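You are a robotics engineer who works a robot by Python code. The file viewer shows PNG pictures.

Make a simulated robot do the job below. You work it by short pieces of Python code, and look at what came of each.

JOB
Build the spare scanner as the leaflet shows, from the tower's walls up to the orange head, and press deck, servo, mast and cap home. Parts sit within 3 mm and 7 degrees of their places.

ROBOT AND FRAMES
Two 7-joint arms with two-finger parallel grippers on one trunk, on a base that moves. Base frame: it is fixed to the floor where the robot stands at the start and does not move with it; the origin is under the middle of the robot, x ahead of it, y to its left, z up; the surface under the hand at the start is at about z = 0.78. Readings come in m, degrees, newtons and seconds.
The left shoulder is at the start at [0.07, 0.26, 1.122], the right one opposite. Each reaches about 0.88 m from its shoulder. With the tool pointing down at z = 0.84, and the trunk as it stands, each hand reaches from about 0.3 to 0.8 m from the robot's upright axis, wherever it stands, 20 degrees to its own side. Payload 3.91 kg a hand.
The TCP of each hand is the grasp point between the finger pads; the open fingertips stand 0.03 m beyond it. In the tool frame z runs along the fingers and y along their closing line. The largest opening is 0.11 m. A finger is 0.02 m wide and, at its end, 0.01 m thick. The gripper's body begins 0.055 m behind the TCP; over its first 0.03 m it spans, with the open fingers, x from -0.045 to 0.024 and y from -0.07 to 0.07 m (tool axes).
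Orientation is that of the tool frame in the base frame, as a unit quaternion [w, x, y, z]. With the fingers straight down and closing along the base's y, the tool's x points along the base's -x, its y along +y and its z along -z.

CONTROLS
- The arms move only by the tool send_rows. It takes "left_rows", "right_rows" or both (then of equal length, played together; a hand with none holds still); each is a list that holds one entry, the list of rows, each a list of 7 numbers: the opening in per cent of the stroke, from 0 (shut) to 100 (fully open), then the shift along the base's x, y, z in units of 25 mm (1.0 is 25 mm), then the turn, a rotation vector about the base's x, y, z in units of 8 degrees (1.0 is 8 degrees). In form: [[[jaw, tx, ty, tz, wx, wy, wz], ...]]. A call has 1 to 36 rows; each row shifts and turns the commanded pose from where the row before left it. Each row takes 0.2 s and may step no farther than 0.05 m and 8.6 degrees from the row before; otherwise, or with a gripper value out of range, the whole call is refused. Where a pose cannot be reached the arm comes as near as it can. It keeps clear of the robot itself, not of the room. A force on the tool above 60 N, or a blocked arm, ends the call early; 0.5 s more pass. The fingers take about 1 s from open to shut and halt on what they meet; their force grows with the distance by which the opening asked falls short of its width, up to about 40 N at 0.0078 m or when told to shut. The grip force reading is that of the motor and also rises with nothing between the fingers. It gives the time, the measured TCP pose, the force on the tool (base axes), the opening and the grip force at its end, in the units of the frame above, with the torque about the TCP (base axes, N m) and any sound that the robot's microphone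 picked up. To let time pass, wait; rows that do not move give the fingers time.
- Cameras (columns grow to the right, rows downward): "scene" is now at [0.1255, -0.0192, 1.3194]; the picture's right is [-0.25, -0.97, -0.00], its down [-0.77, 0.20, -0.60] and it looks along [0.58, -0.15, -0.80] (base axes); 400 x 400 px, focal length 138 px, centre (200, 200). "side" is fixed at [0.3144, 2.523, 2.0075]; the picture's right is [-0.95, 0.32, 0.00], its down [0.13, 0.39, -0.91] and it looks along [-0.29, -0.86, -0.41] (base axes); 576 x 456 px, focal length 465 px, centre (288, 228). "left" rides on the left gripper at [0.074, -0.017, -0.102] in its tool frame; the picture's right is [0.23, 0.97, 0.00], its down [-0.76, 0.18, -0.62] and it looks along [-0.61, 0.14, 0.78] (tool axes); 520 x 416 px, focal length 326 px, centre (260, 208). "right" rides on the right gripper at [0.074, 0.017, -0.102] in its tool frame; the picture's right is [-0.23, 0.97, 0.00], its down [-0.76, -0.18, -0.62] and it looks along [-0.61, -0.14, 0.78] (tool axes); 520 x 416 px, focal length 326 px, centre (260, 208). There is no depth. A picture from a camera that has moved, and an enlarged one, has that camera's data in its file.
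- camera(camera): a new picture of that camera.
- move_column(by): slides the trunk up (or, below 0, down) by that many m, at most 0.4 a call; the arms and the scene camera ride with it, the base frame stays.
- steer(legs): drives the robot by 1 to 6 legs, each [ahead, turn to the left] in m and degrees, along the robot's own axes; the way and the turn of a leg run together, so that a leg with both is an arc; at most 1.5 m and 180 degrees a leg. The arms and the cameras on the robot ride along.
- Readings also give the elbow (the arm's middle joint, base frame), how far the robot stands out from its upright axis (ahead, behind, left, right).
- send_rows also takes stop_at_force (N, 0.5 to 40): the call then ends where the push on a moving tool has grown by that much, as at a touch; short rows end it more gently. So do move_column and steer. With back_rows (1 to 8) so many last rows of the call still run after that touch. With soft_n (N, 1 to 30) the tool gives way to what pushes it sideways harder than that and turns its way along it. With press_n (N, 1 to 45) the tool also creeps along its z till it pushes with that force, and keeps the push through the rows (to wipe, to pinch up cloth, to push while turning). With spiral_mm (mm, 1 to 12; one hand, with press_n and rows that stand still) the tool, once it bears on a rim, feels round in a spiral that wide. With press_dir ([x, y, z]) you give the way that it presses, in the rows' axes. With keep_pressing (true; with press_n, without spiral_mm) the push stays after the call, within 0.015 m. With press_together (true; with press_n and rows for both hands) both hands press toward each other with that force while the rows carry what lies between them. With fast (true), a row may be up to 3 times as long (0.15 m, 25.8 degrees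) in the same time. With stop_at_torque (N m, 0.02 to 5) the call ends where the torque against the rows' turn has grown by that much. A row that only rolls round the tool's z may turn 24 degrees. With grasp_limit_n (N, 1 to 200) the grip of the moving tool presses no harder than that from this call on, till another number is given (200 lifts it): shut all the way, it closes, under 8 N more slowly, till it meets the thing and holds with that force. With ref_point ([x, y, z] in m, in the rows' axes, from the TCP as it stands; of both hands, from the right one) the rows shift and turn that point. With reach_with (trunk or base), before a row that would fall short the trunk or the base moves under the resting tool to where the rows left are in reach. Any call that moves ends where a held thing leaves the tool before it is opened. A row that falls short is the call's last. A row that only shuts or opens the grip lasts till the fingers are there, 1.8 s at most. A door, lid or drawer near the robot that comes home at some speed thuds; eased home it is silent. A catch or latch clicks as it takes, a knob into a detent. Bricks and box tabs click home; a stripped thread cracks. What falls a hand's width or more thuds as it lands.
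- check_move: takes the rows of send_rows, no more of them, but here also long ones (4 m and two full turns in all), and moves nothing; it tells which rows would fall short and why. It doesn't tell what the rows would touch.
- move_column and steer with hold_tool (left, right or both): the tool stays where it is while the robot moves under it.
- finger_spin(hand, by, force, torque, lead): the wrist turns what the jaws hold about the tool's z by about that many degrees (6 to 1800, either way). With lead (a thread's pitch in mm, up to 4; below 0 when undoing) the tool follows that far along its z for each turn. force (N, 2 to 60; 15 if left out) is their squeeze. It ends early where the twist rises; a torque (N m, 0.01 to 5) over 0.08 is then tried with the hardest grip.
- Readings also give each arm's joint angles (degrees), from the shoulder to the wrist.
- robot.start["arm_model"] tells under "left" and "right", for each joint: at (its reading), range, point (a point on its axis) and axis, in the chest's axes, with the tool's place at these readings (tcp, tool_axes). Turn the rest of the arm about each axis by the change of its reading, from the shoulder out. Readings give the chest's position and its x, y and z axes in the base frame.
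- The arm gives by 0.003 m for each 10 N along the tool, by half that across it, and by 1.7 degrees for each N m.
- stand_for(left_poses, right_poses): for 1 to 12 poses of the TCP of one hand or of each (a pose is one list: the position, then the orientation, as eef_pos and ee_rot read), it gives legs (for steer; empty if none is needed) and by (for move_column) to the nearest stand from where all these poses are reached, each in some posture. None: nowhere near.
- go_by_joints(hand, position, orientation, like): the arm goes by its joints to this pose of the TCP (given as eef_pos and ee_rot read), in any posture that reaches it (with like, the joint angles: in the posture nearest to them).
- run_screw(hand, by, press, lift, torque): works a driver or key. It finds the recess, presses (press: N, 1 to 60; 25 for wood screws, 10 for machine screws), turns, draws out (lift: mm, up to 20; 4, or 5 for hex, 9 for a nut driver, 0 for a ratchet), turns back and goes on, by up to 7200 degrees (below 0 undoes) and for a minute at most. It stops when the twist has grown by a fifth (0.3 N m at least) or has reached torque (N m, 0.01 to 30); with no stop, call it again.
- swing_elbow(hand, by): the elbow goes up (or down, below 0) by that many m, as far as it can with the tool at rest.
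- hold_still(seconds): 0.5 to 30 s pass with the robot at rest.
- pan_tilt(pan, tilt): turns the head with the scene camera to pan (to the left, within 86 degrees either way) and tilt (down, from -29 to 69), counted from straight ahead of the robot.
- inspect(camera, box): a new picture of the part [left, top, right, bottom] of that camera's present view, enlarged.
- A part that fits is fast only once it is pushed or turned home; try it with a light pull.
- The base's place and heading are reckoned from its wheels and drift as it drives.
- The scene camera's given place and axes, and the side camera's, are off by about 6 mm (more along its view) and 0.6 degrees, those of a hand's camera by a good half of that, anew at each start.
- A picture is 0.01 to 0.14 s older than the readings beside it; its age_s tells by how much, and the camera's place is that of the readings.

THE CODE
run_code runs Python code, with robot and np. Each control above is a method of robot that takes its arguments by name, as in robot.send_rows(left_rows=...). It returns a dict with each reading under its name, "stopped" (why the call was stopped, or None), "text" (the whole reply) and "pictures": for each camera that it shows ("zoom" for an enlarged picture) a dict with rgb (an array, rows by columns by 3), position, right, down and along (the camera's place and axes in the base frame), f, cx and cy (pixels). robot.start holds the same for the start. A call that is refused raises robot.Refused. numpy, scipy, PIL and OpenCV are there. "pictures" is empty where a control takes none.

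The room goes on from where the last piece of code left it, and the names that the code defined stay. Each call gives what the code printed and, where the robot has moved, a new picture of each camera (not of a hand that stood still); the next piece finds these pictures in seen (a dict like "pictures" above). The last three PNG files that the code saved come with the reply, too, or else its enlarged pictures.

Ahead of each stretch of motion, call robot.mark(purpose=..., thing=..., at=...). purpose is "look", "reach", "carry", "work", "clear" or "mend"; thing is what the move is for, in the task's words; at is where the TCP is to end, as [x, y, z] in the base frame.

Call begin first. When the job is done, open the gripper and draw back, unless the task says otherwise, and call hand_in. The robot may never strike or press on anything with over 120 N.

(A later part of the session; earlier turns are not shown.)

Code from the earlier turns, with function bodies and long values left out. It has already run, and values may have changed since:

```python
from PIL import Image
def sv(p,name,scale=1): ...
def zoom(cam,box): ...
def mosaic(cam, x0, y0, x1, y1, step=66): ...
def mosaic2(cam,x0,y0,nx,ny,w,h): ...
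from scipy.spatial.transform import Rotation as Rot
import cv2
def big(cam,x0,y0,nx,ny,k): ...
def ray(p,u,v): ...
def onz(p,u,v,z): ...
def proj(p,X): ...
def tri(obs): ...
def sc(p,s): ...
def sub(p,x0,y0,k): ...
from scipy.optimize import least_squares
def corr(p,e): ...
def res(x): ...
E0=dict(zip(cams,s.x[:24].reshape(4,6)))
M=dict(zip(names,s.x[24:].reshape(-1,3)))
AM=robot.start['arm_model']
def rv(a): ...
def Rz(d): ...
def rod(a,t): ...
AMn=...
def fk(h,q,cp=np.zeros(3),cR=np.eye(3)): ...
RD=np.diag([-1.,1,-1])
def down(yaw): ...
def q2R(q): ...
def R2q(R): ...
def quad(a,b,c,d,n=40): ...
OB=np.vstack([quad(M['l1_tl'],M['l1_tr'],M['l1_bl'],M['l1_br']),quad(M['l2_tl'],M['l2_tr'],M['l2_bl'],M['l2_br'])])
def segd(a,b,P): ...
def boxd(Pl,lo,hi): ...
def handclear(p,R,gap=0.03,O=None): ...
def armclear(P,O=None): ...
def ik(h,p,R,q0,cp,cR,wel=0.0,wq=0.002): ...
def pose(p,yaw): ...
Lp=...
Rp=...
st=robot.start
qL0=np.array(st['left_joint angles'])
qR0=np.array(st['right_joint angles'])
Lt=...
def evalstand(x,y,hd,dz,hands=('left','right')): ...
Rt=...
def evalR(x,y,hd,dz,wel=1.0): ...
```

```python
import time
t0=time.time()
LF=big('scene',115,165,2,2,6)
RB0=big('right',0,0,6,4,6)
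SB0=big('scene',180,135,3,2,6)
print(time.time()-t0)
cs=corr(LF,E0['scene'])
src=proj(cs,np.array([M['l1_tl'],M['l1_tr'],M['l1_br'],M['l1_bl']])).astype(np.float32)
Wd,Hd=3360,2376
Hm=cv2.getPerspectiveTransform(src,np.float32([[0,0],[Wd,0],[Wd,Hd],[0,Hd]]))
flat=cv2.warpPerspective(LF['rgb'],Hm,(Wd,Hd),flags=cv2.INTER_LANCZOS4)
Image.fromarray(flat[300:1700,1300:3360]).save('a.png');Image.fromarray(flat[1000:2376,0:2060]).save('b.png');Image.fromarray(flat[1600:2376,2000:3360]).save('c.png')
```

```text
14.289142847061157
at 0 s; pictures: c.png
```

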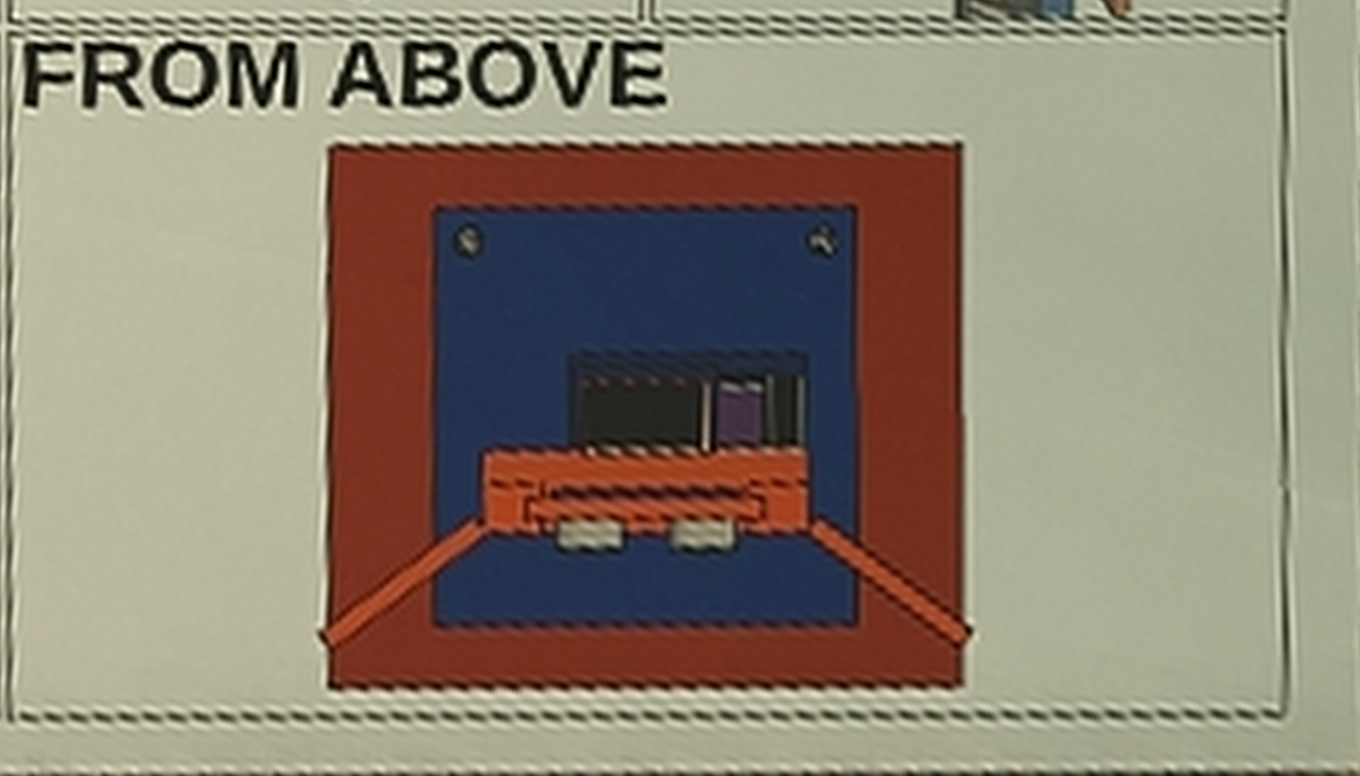

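View /workdir/runs/start0/a.png

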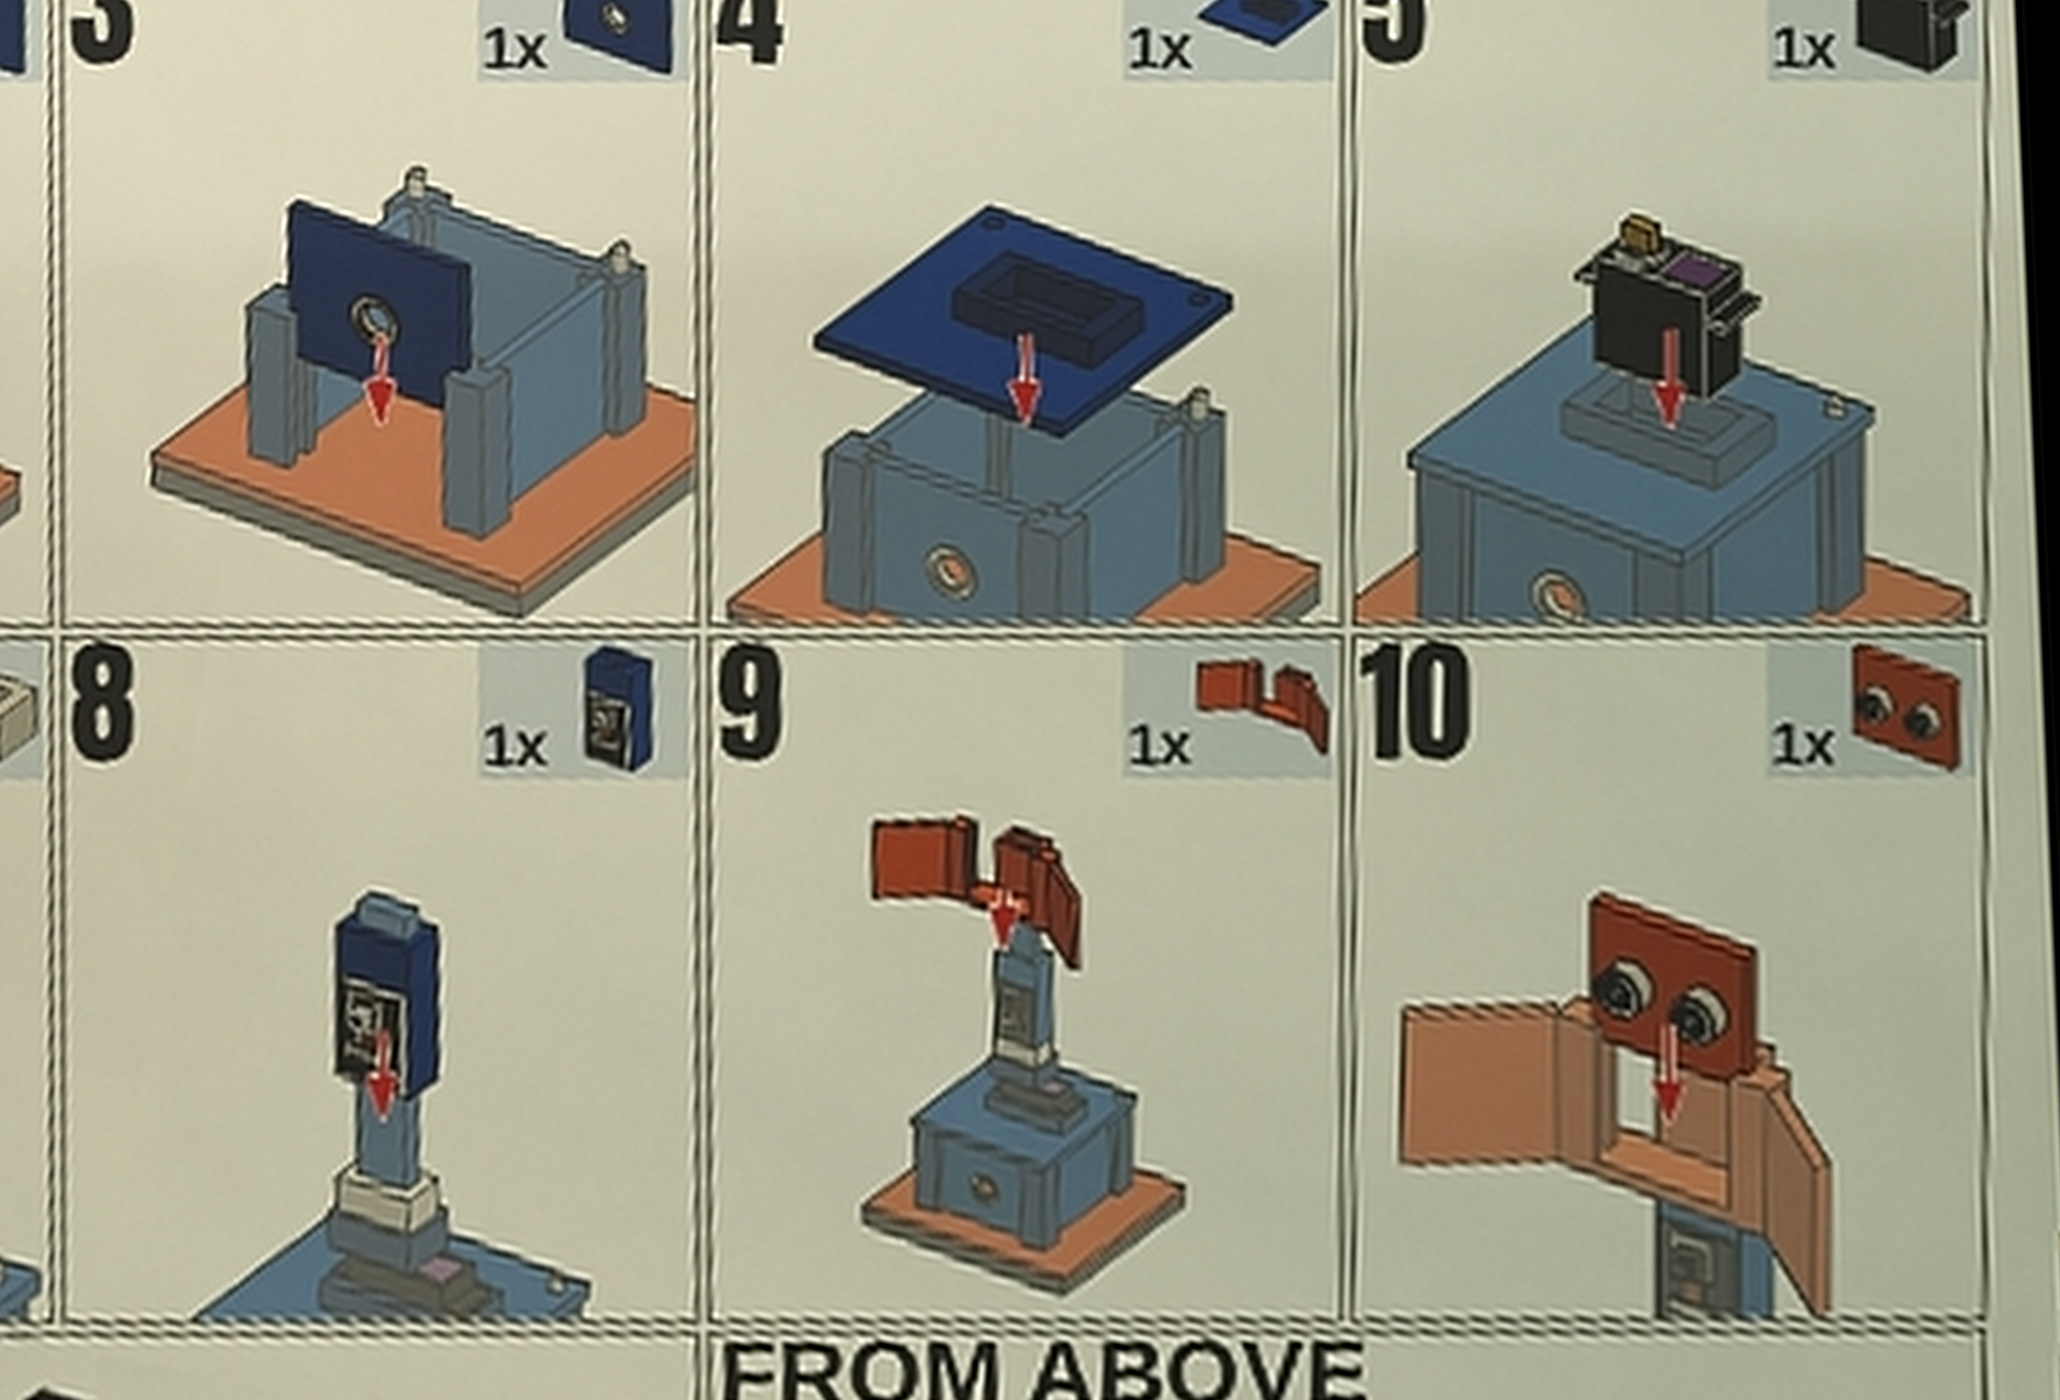

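View /workdir/runs/start0/b.png

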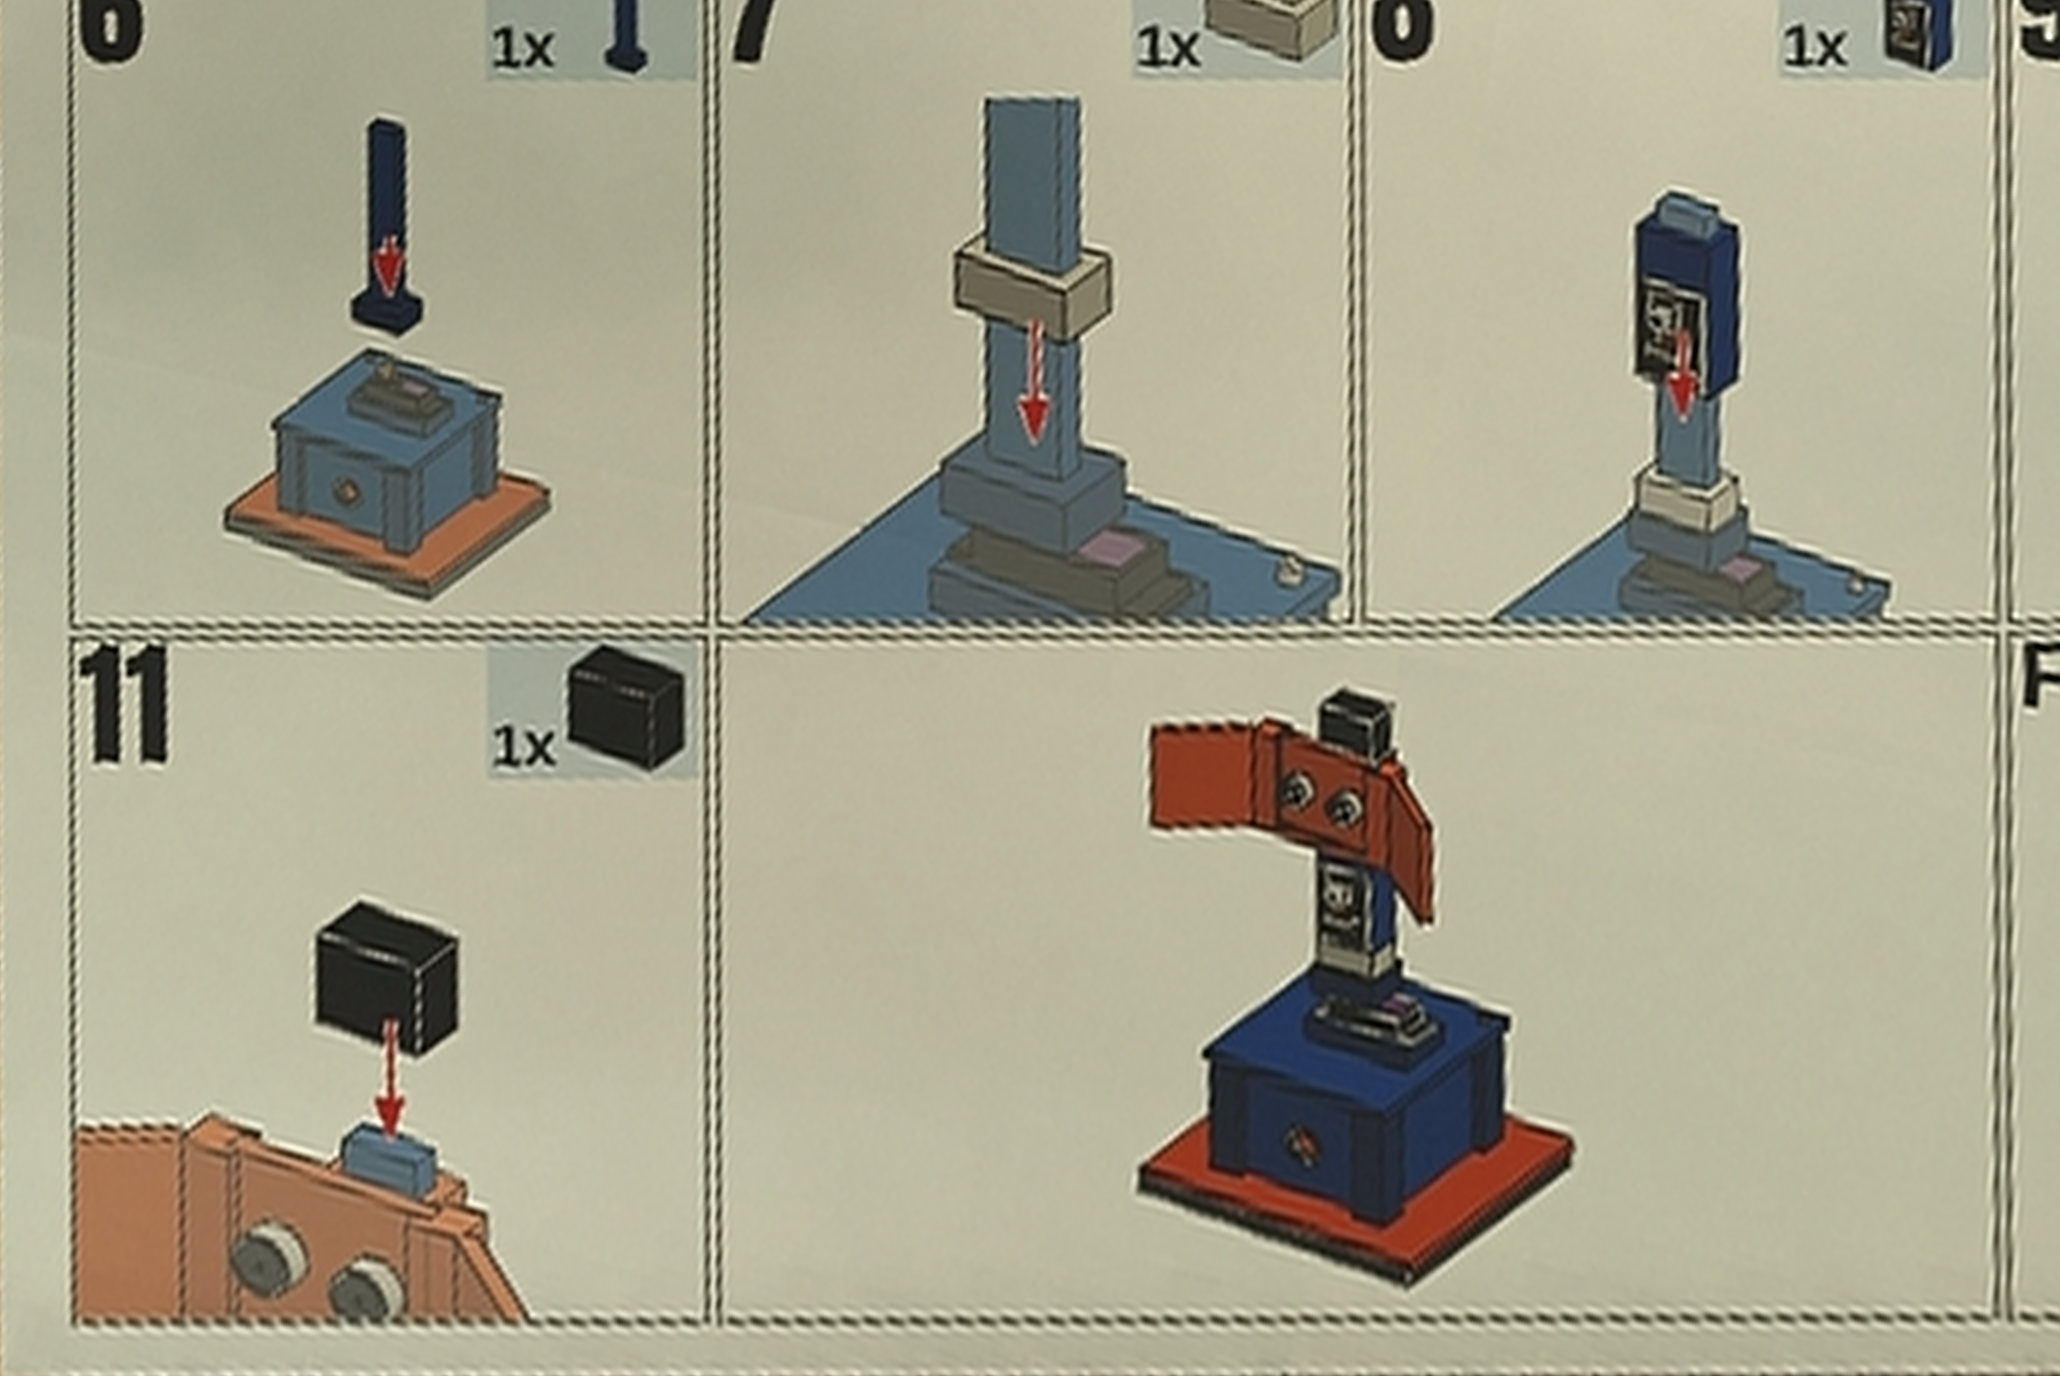

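```python
LOG=[]
def upd(r,show=True):
    global cur
    cur=r;LOG.append({k:v for k,v in r.items() if k not in('pictures',)})
    if show:
        P,_,t,R=fk('right',r['right_joint angles'],np.array(r['chest position']),np.array(r['chest axes']).T)
        print('t',r['t'],'stop',r['stopped'],'p',r['right_eef_pos'],'q',r['right_ee_rot'],'F',r['right_contact_force'],'T',r['right_ft_torque'],'gap',r['right_finger_gap'],r['right_finger_force'],'J',r['right_joint angles'],'elb',r['right_elbow'],'chest',r['chest position'],'clr %.3f'%min(armclear(P).values()))
        for k in r:
            if k not in robot.start: print('  ',k,r[k])
    return r
robot.mark(purpose='reach',thing="tower's walls",at=[0.642,-0.057,1.232])
r=upd(robot.move_column(by=0.17))
RB1=big('right',0,0,4,3,4);SB1=big('scene',150,150,3,2,6)
r=upd(robot.steer(legs=[[0.09,0],[0,29]]));print(r['text'])
sv(RB1,'a.png');sv(SB1,'b.png',1.5)
```

```text
t 2.7 stop None p [0.4563, -0.3196, 1.2313] q [0.0, 0.001, 1.0, 0.0] F [-0.4, -0.4, -0.3] T [0.03, 0.02, -0.02] gap 0.1102 0.0 J [135.2, 42.8, -115.3, 114.5, -83.7, 32.0, 156.2] elb [0.2901, -0.4942, 1.4902] chest [0.0008, -0.0001, 1.2913] clr 0.281
t 5.9 stop None p [0.6441, -0.0495, 1.232] q [0.0, -0.257, 0.966, 0.0] F [0.7, -0.2, 1.4] T [-0.02, 0.01, -0.02] gap 0.1102 0.1 J [135.3, 42.8, -115.2, 114.5, -83.8, 32.1, 156.2] elb [0.5907, -0.2846, 1.4908] chest [0.0909, -0.0004, 1.2905] clr 0.232
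t: 5.9
left_eef_pos: [0.3793, 0.2573, 1.2616]
left_ee_rot: [0.0, -0.257, 0.966, -0.001]
left_contact_force: [0.4, 0.1, -0.1]
left_ft_torque: [-0.01, -0.02, 0.02]
left_finger_gap: 0.1101
left_finger_force: 0.0
left_joint angles: [126.8, 14.7, -85.5, 119.6, -82.8, 37.5, -161.2]
left_elbow: [0.2485, 0.4673, 1.5178]
right_eef_pos: [0.6441, -0.0495, 1.232]
right_ee_rot: [0.0, -0.257, 0.966, 0.0]
right_contact_force: [0.7, -0.2, 1.4]
right_ft_torque: [-0.02, 0.01, -0.02]
right_finger_gap: 0.1102
right_finger_force: 0.1
right_joint angles: [135.3, 42.8, -115.2, 114.5, -83.8, 32.1, 156.2]
right_elbow: [0.5907, -0.2846, 1.4908]
trunk travel left (down, up): [-0.801, 0.139]
robot x, y, heading: [0.0934, -0.0024, 29.9]
stands out: [0.507, 0.284, 0.39, 0.573]
chest position: [0.0909, -0.0004, 1.2905]
chest axes: [[0.8672, 0.4979, 0.0003], [-0.4979, 0.8672, 0.0001], [-0.0002, -0.0002, 1.0]]
head pan, tilt: [-14.2, 53.0]
at 6 s; pictures: scene, right, left, side, b.png
```

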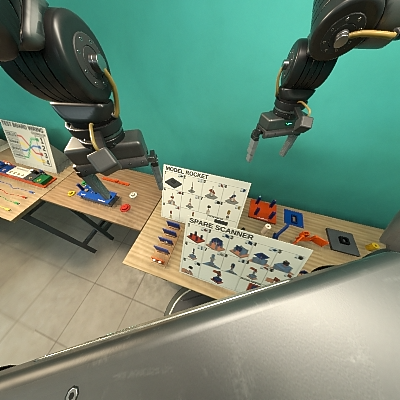

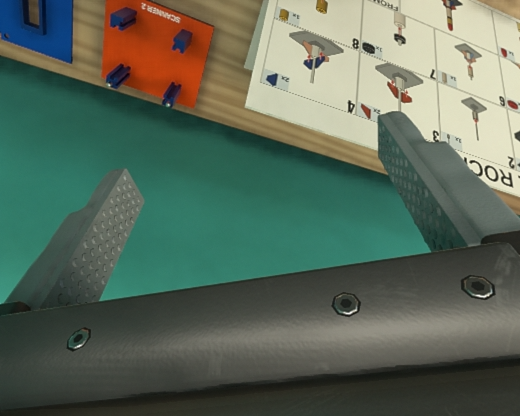

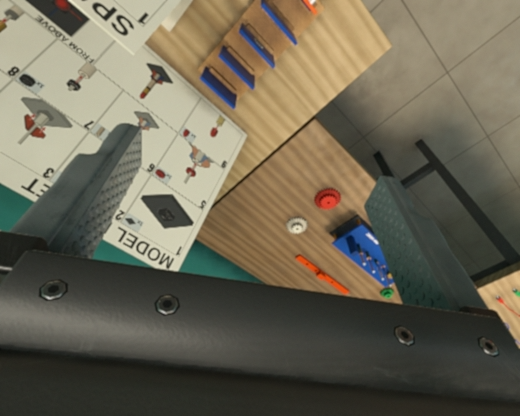

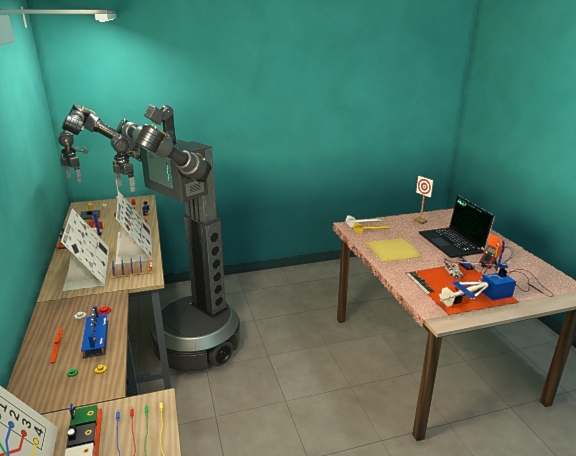

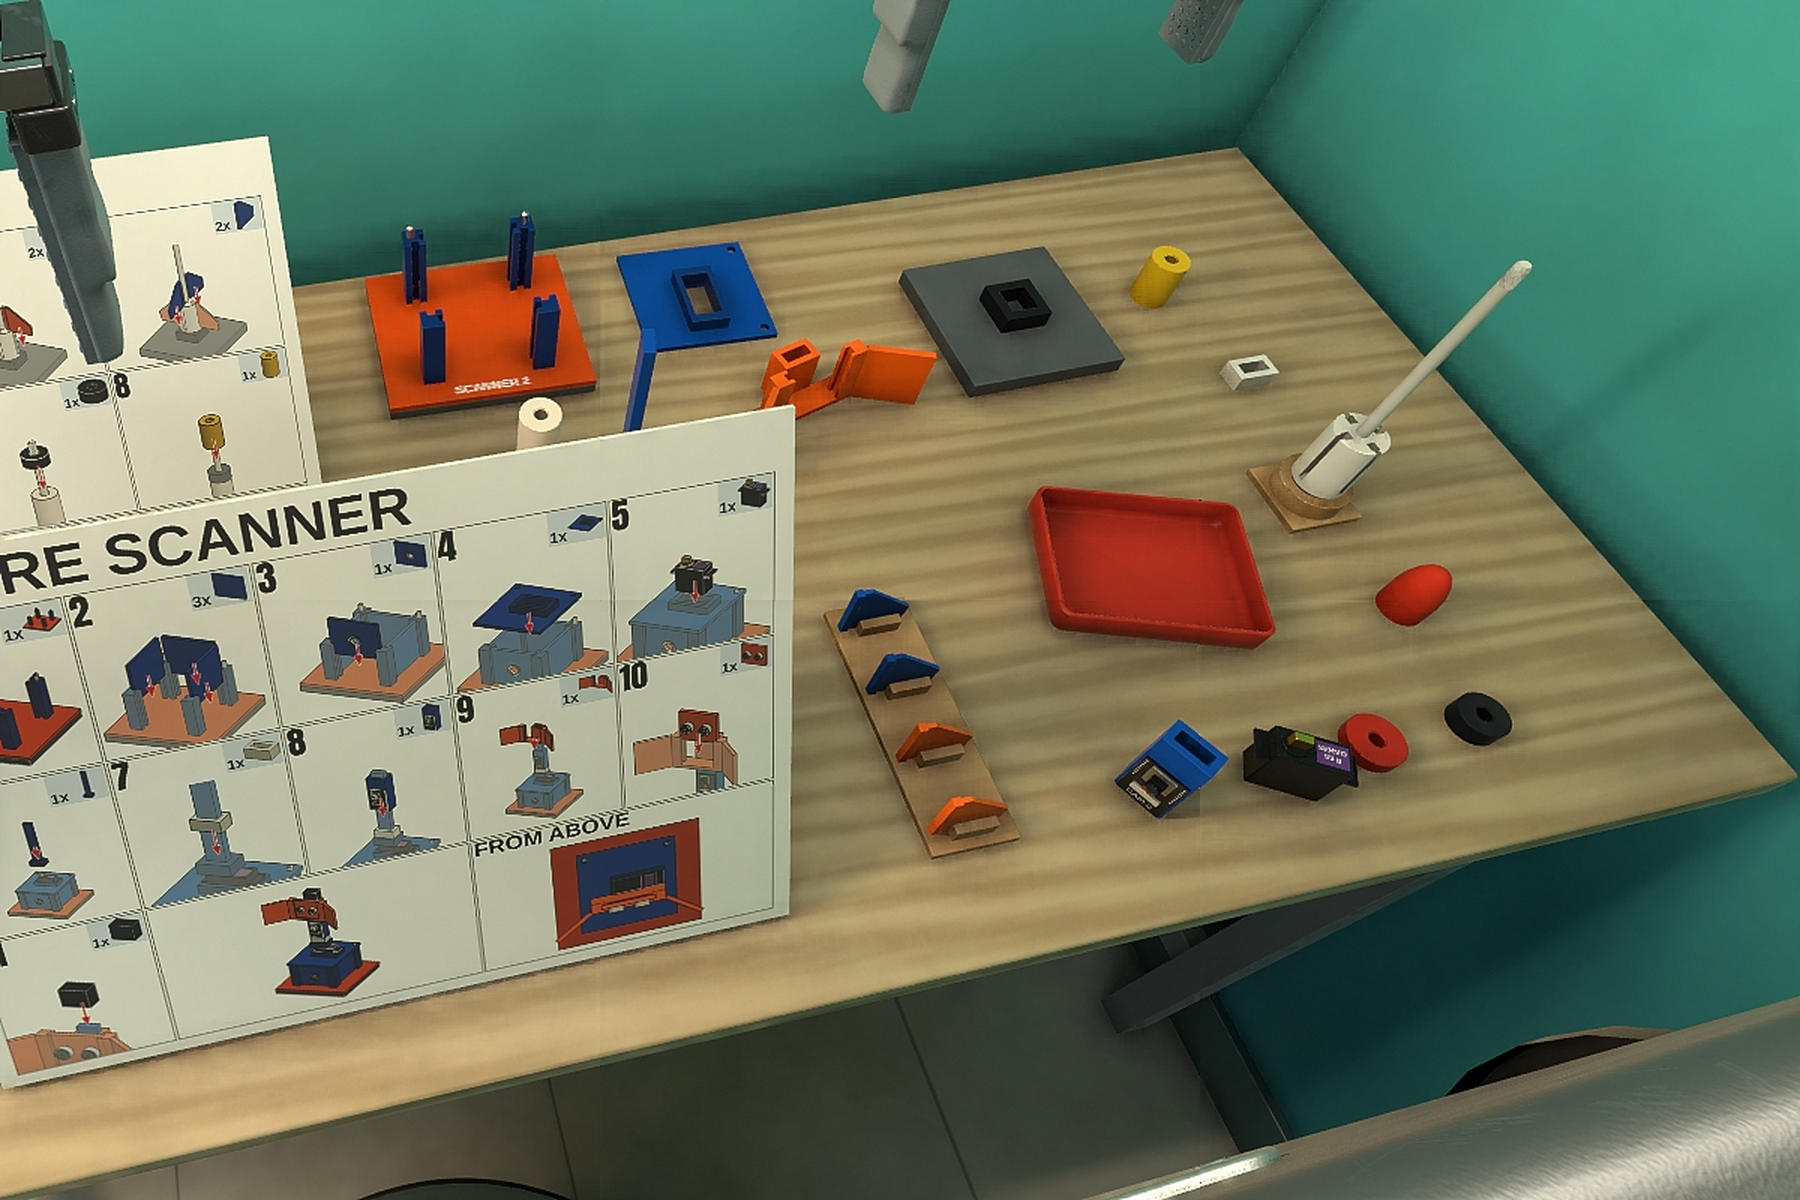

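```python
def info(p): return {k:v for k,v in p.items() if k!='rgb'}
print(info(RB0));print(info(RB1))
RB2=big('right',0,0,4,2,6);LB2=big('left',100,0,3,2,6);SB2=big('scene',135,155,3,2,6)
print(info(RB2));print(info(seen['right']))
def camR(p): return np.array([p['right'],p['down'],p['along']]).T
for p,r_ in((RB0,st),(RB1,LOG[0]),(RB2,LOG[1])):
    R=q2R(r_['right_ee_rot']);print(R.T@(p['position']-np.array(r_['right_eef_pos'])),(R.T@camR(p)).T.ravel())
r=robot.camera(camera='right');print(r.keys(),r['text'])
sv(RB2,'a.png');sv(LB2,'b.png');sv(SB2,'c.png',1.5);sv(RB1,'d.png')
```

```text
{'position': array([ 0.3813, -0.3013,  1.1632]), 'right': array([ 0.2289,  0.9735, -0.0007]), 'down': array([ 0.7626, -0.1787,  0.6217]), 'along': array([ 0.605 , -0.1428, -0.7833]), 'f': 1955.3, 'cx': 1559.4, 'cy': 1247.5, 'age_s': 0.05}
{'position': array([ 0.3819, -0.3018,  1.3327]), 'right': array([0.2264, 0.974 , 0.0009]), 'down': array([ 0.7614, -0.1776,  0.6233]), 'along': array([ 0.6073, -0.1405, -0.7819]), 'f': 1304.1, 'cx': 1040.0, 'cy': 832.0, 'age_s': 0.038}
{'position': array([ 0.5705, -0.0723,  1.3341]), 'right': array([-0.2874,  0.9578,  0.0001]), 'down': array([0.7487, 0.2246, 0.6238]), 'along': array([ 0.5974,  0.1794, -0.7816]), 'f': 1955.3, 'cx': 1559.4, 'cy': 1247.5, 'age_s': 0.024}
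{'position': array([ 0.5705, -0.0723,  1.3341]), 'right': array([-0.2874,  0.9578,  0.0001]), 'down': array([0.7487, 0.2246, 0.6238]), 'along': array([ 0.5974,  0.1794, -0.7816]), 'f': 326.0, 'cx': 260.0, 'cy': 208.0, 'age_s': 0.024}
[ 0.0739  0.0161 -0.1012] [-0.227   0.974   0.0007 -0.763  -0.1772 -0.6217 -0.6053 -0.1416  0.7833]
[ 0.0744  0.0177 -0.1014] [-0.2245  0.9745 -0.0009 -0.7618 -0.1761 -0.6233 -0.6076 -0.1393  0.7819]
[ 0.0752  0.0168 -0.1021] [-0.2265  0.974  -0.0001 -0.7613 -0.1771 -0.6238 -0.6076 -0.1412  0.7816]
dict_keys(['stopped', 'text', 'taken', 'pictures']) taken
at 6 s; pictures: b.png, c.png
```

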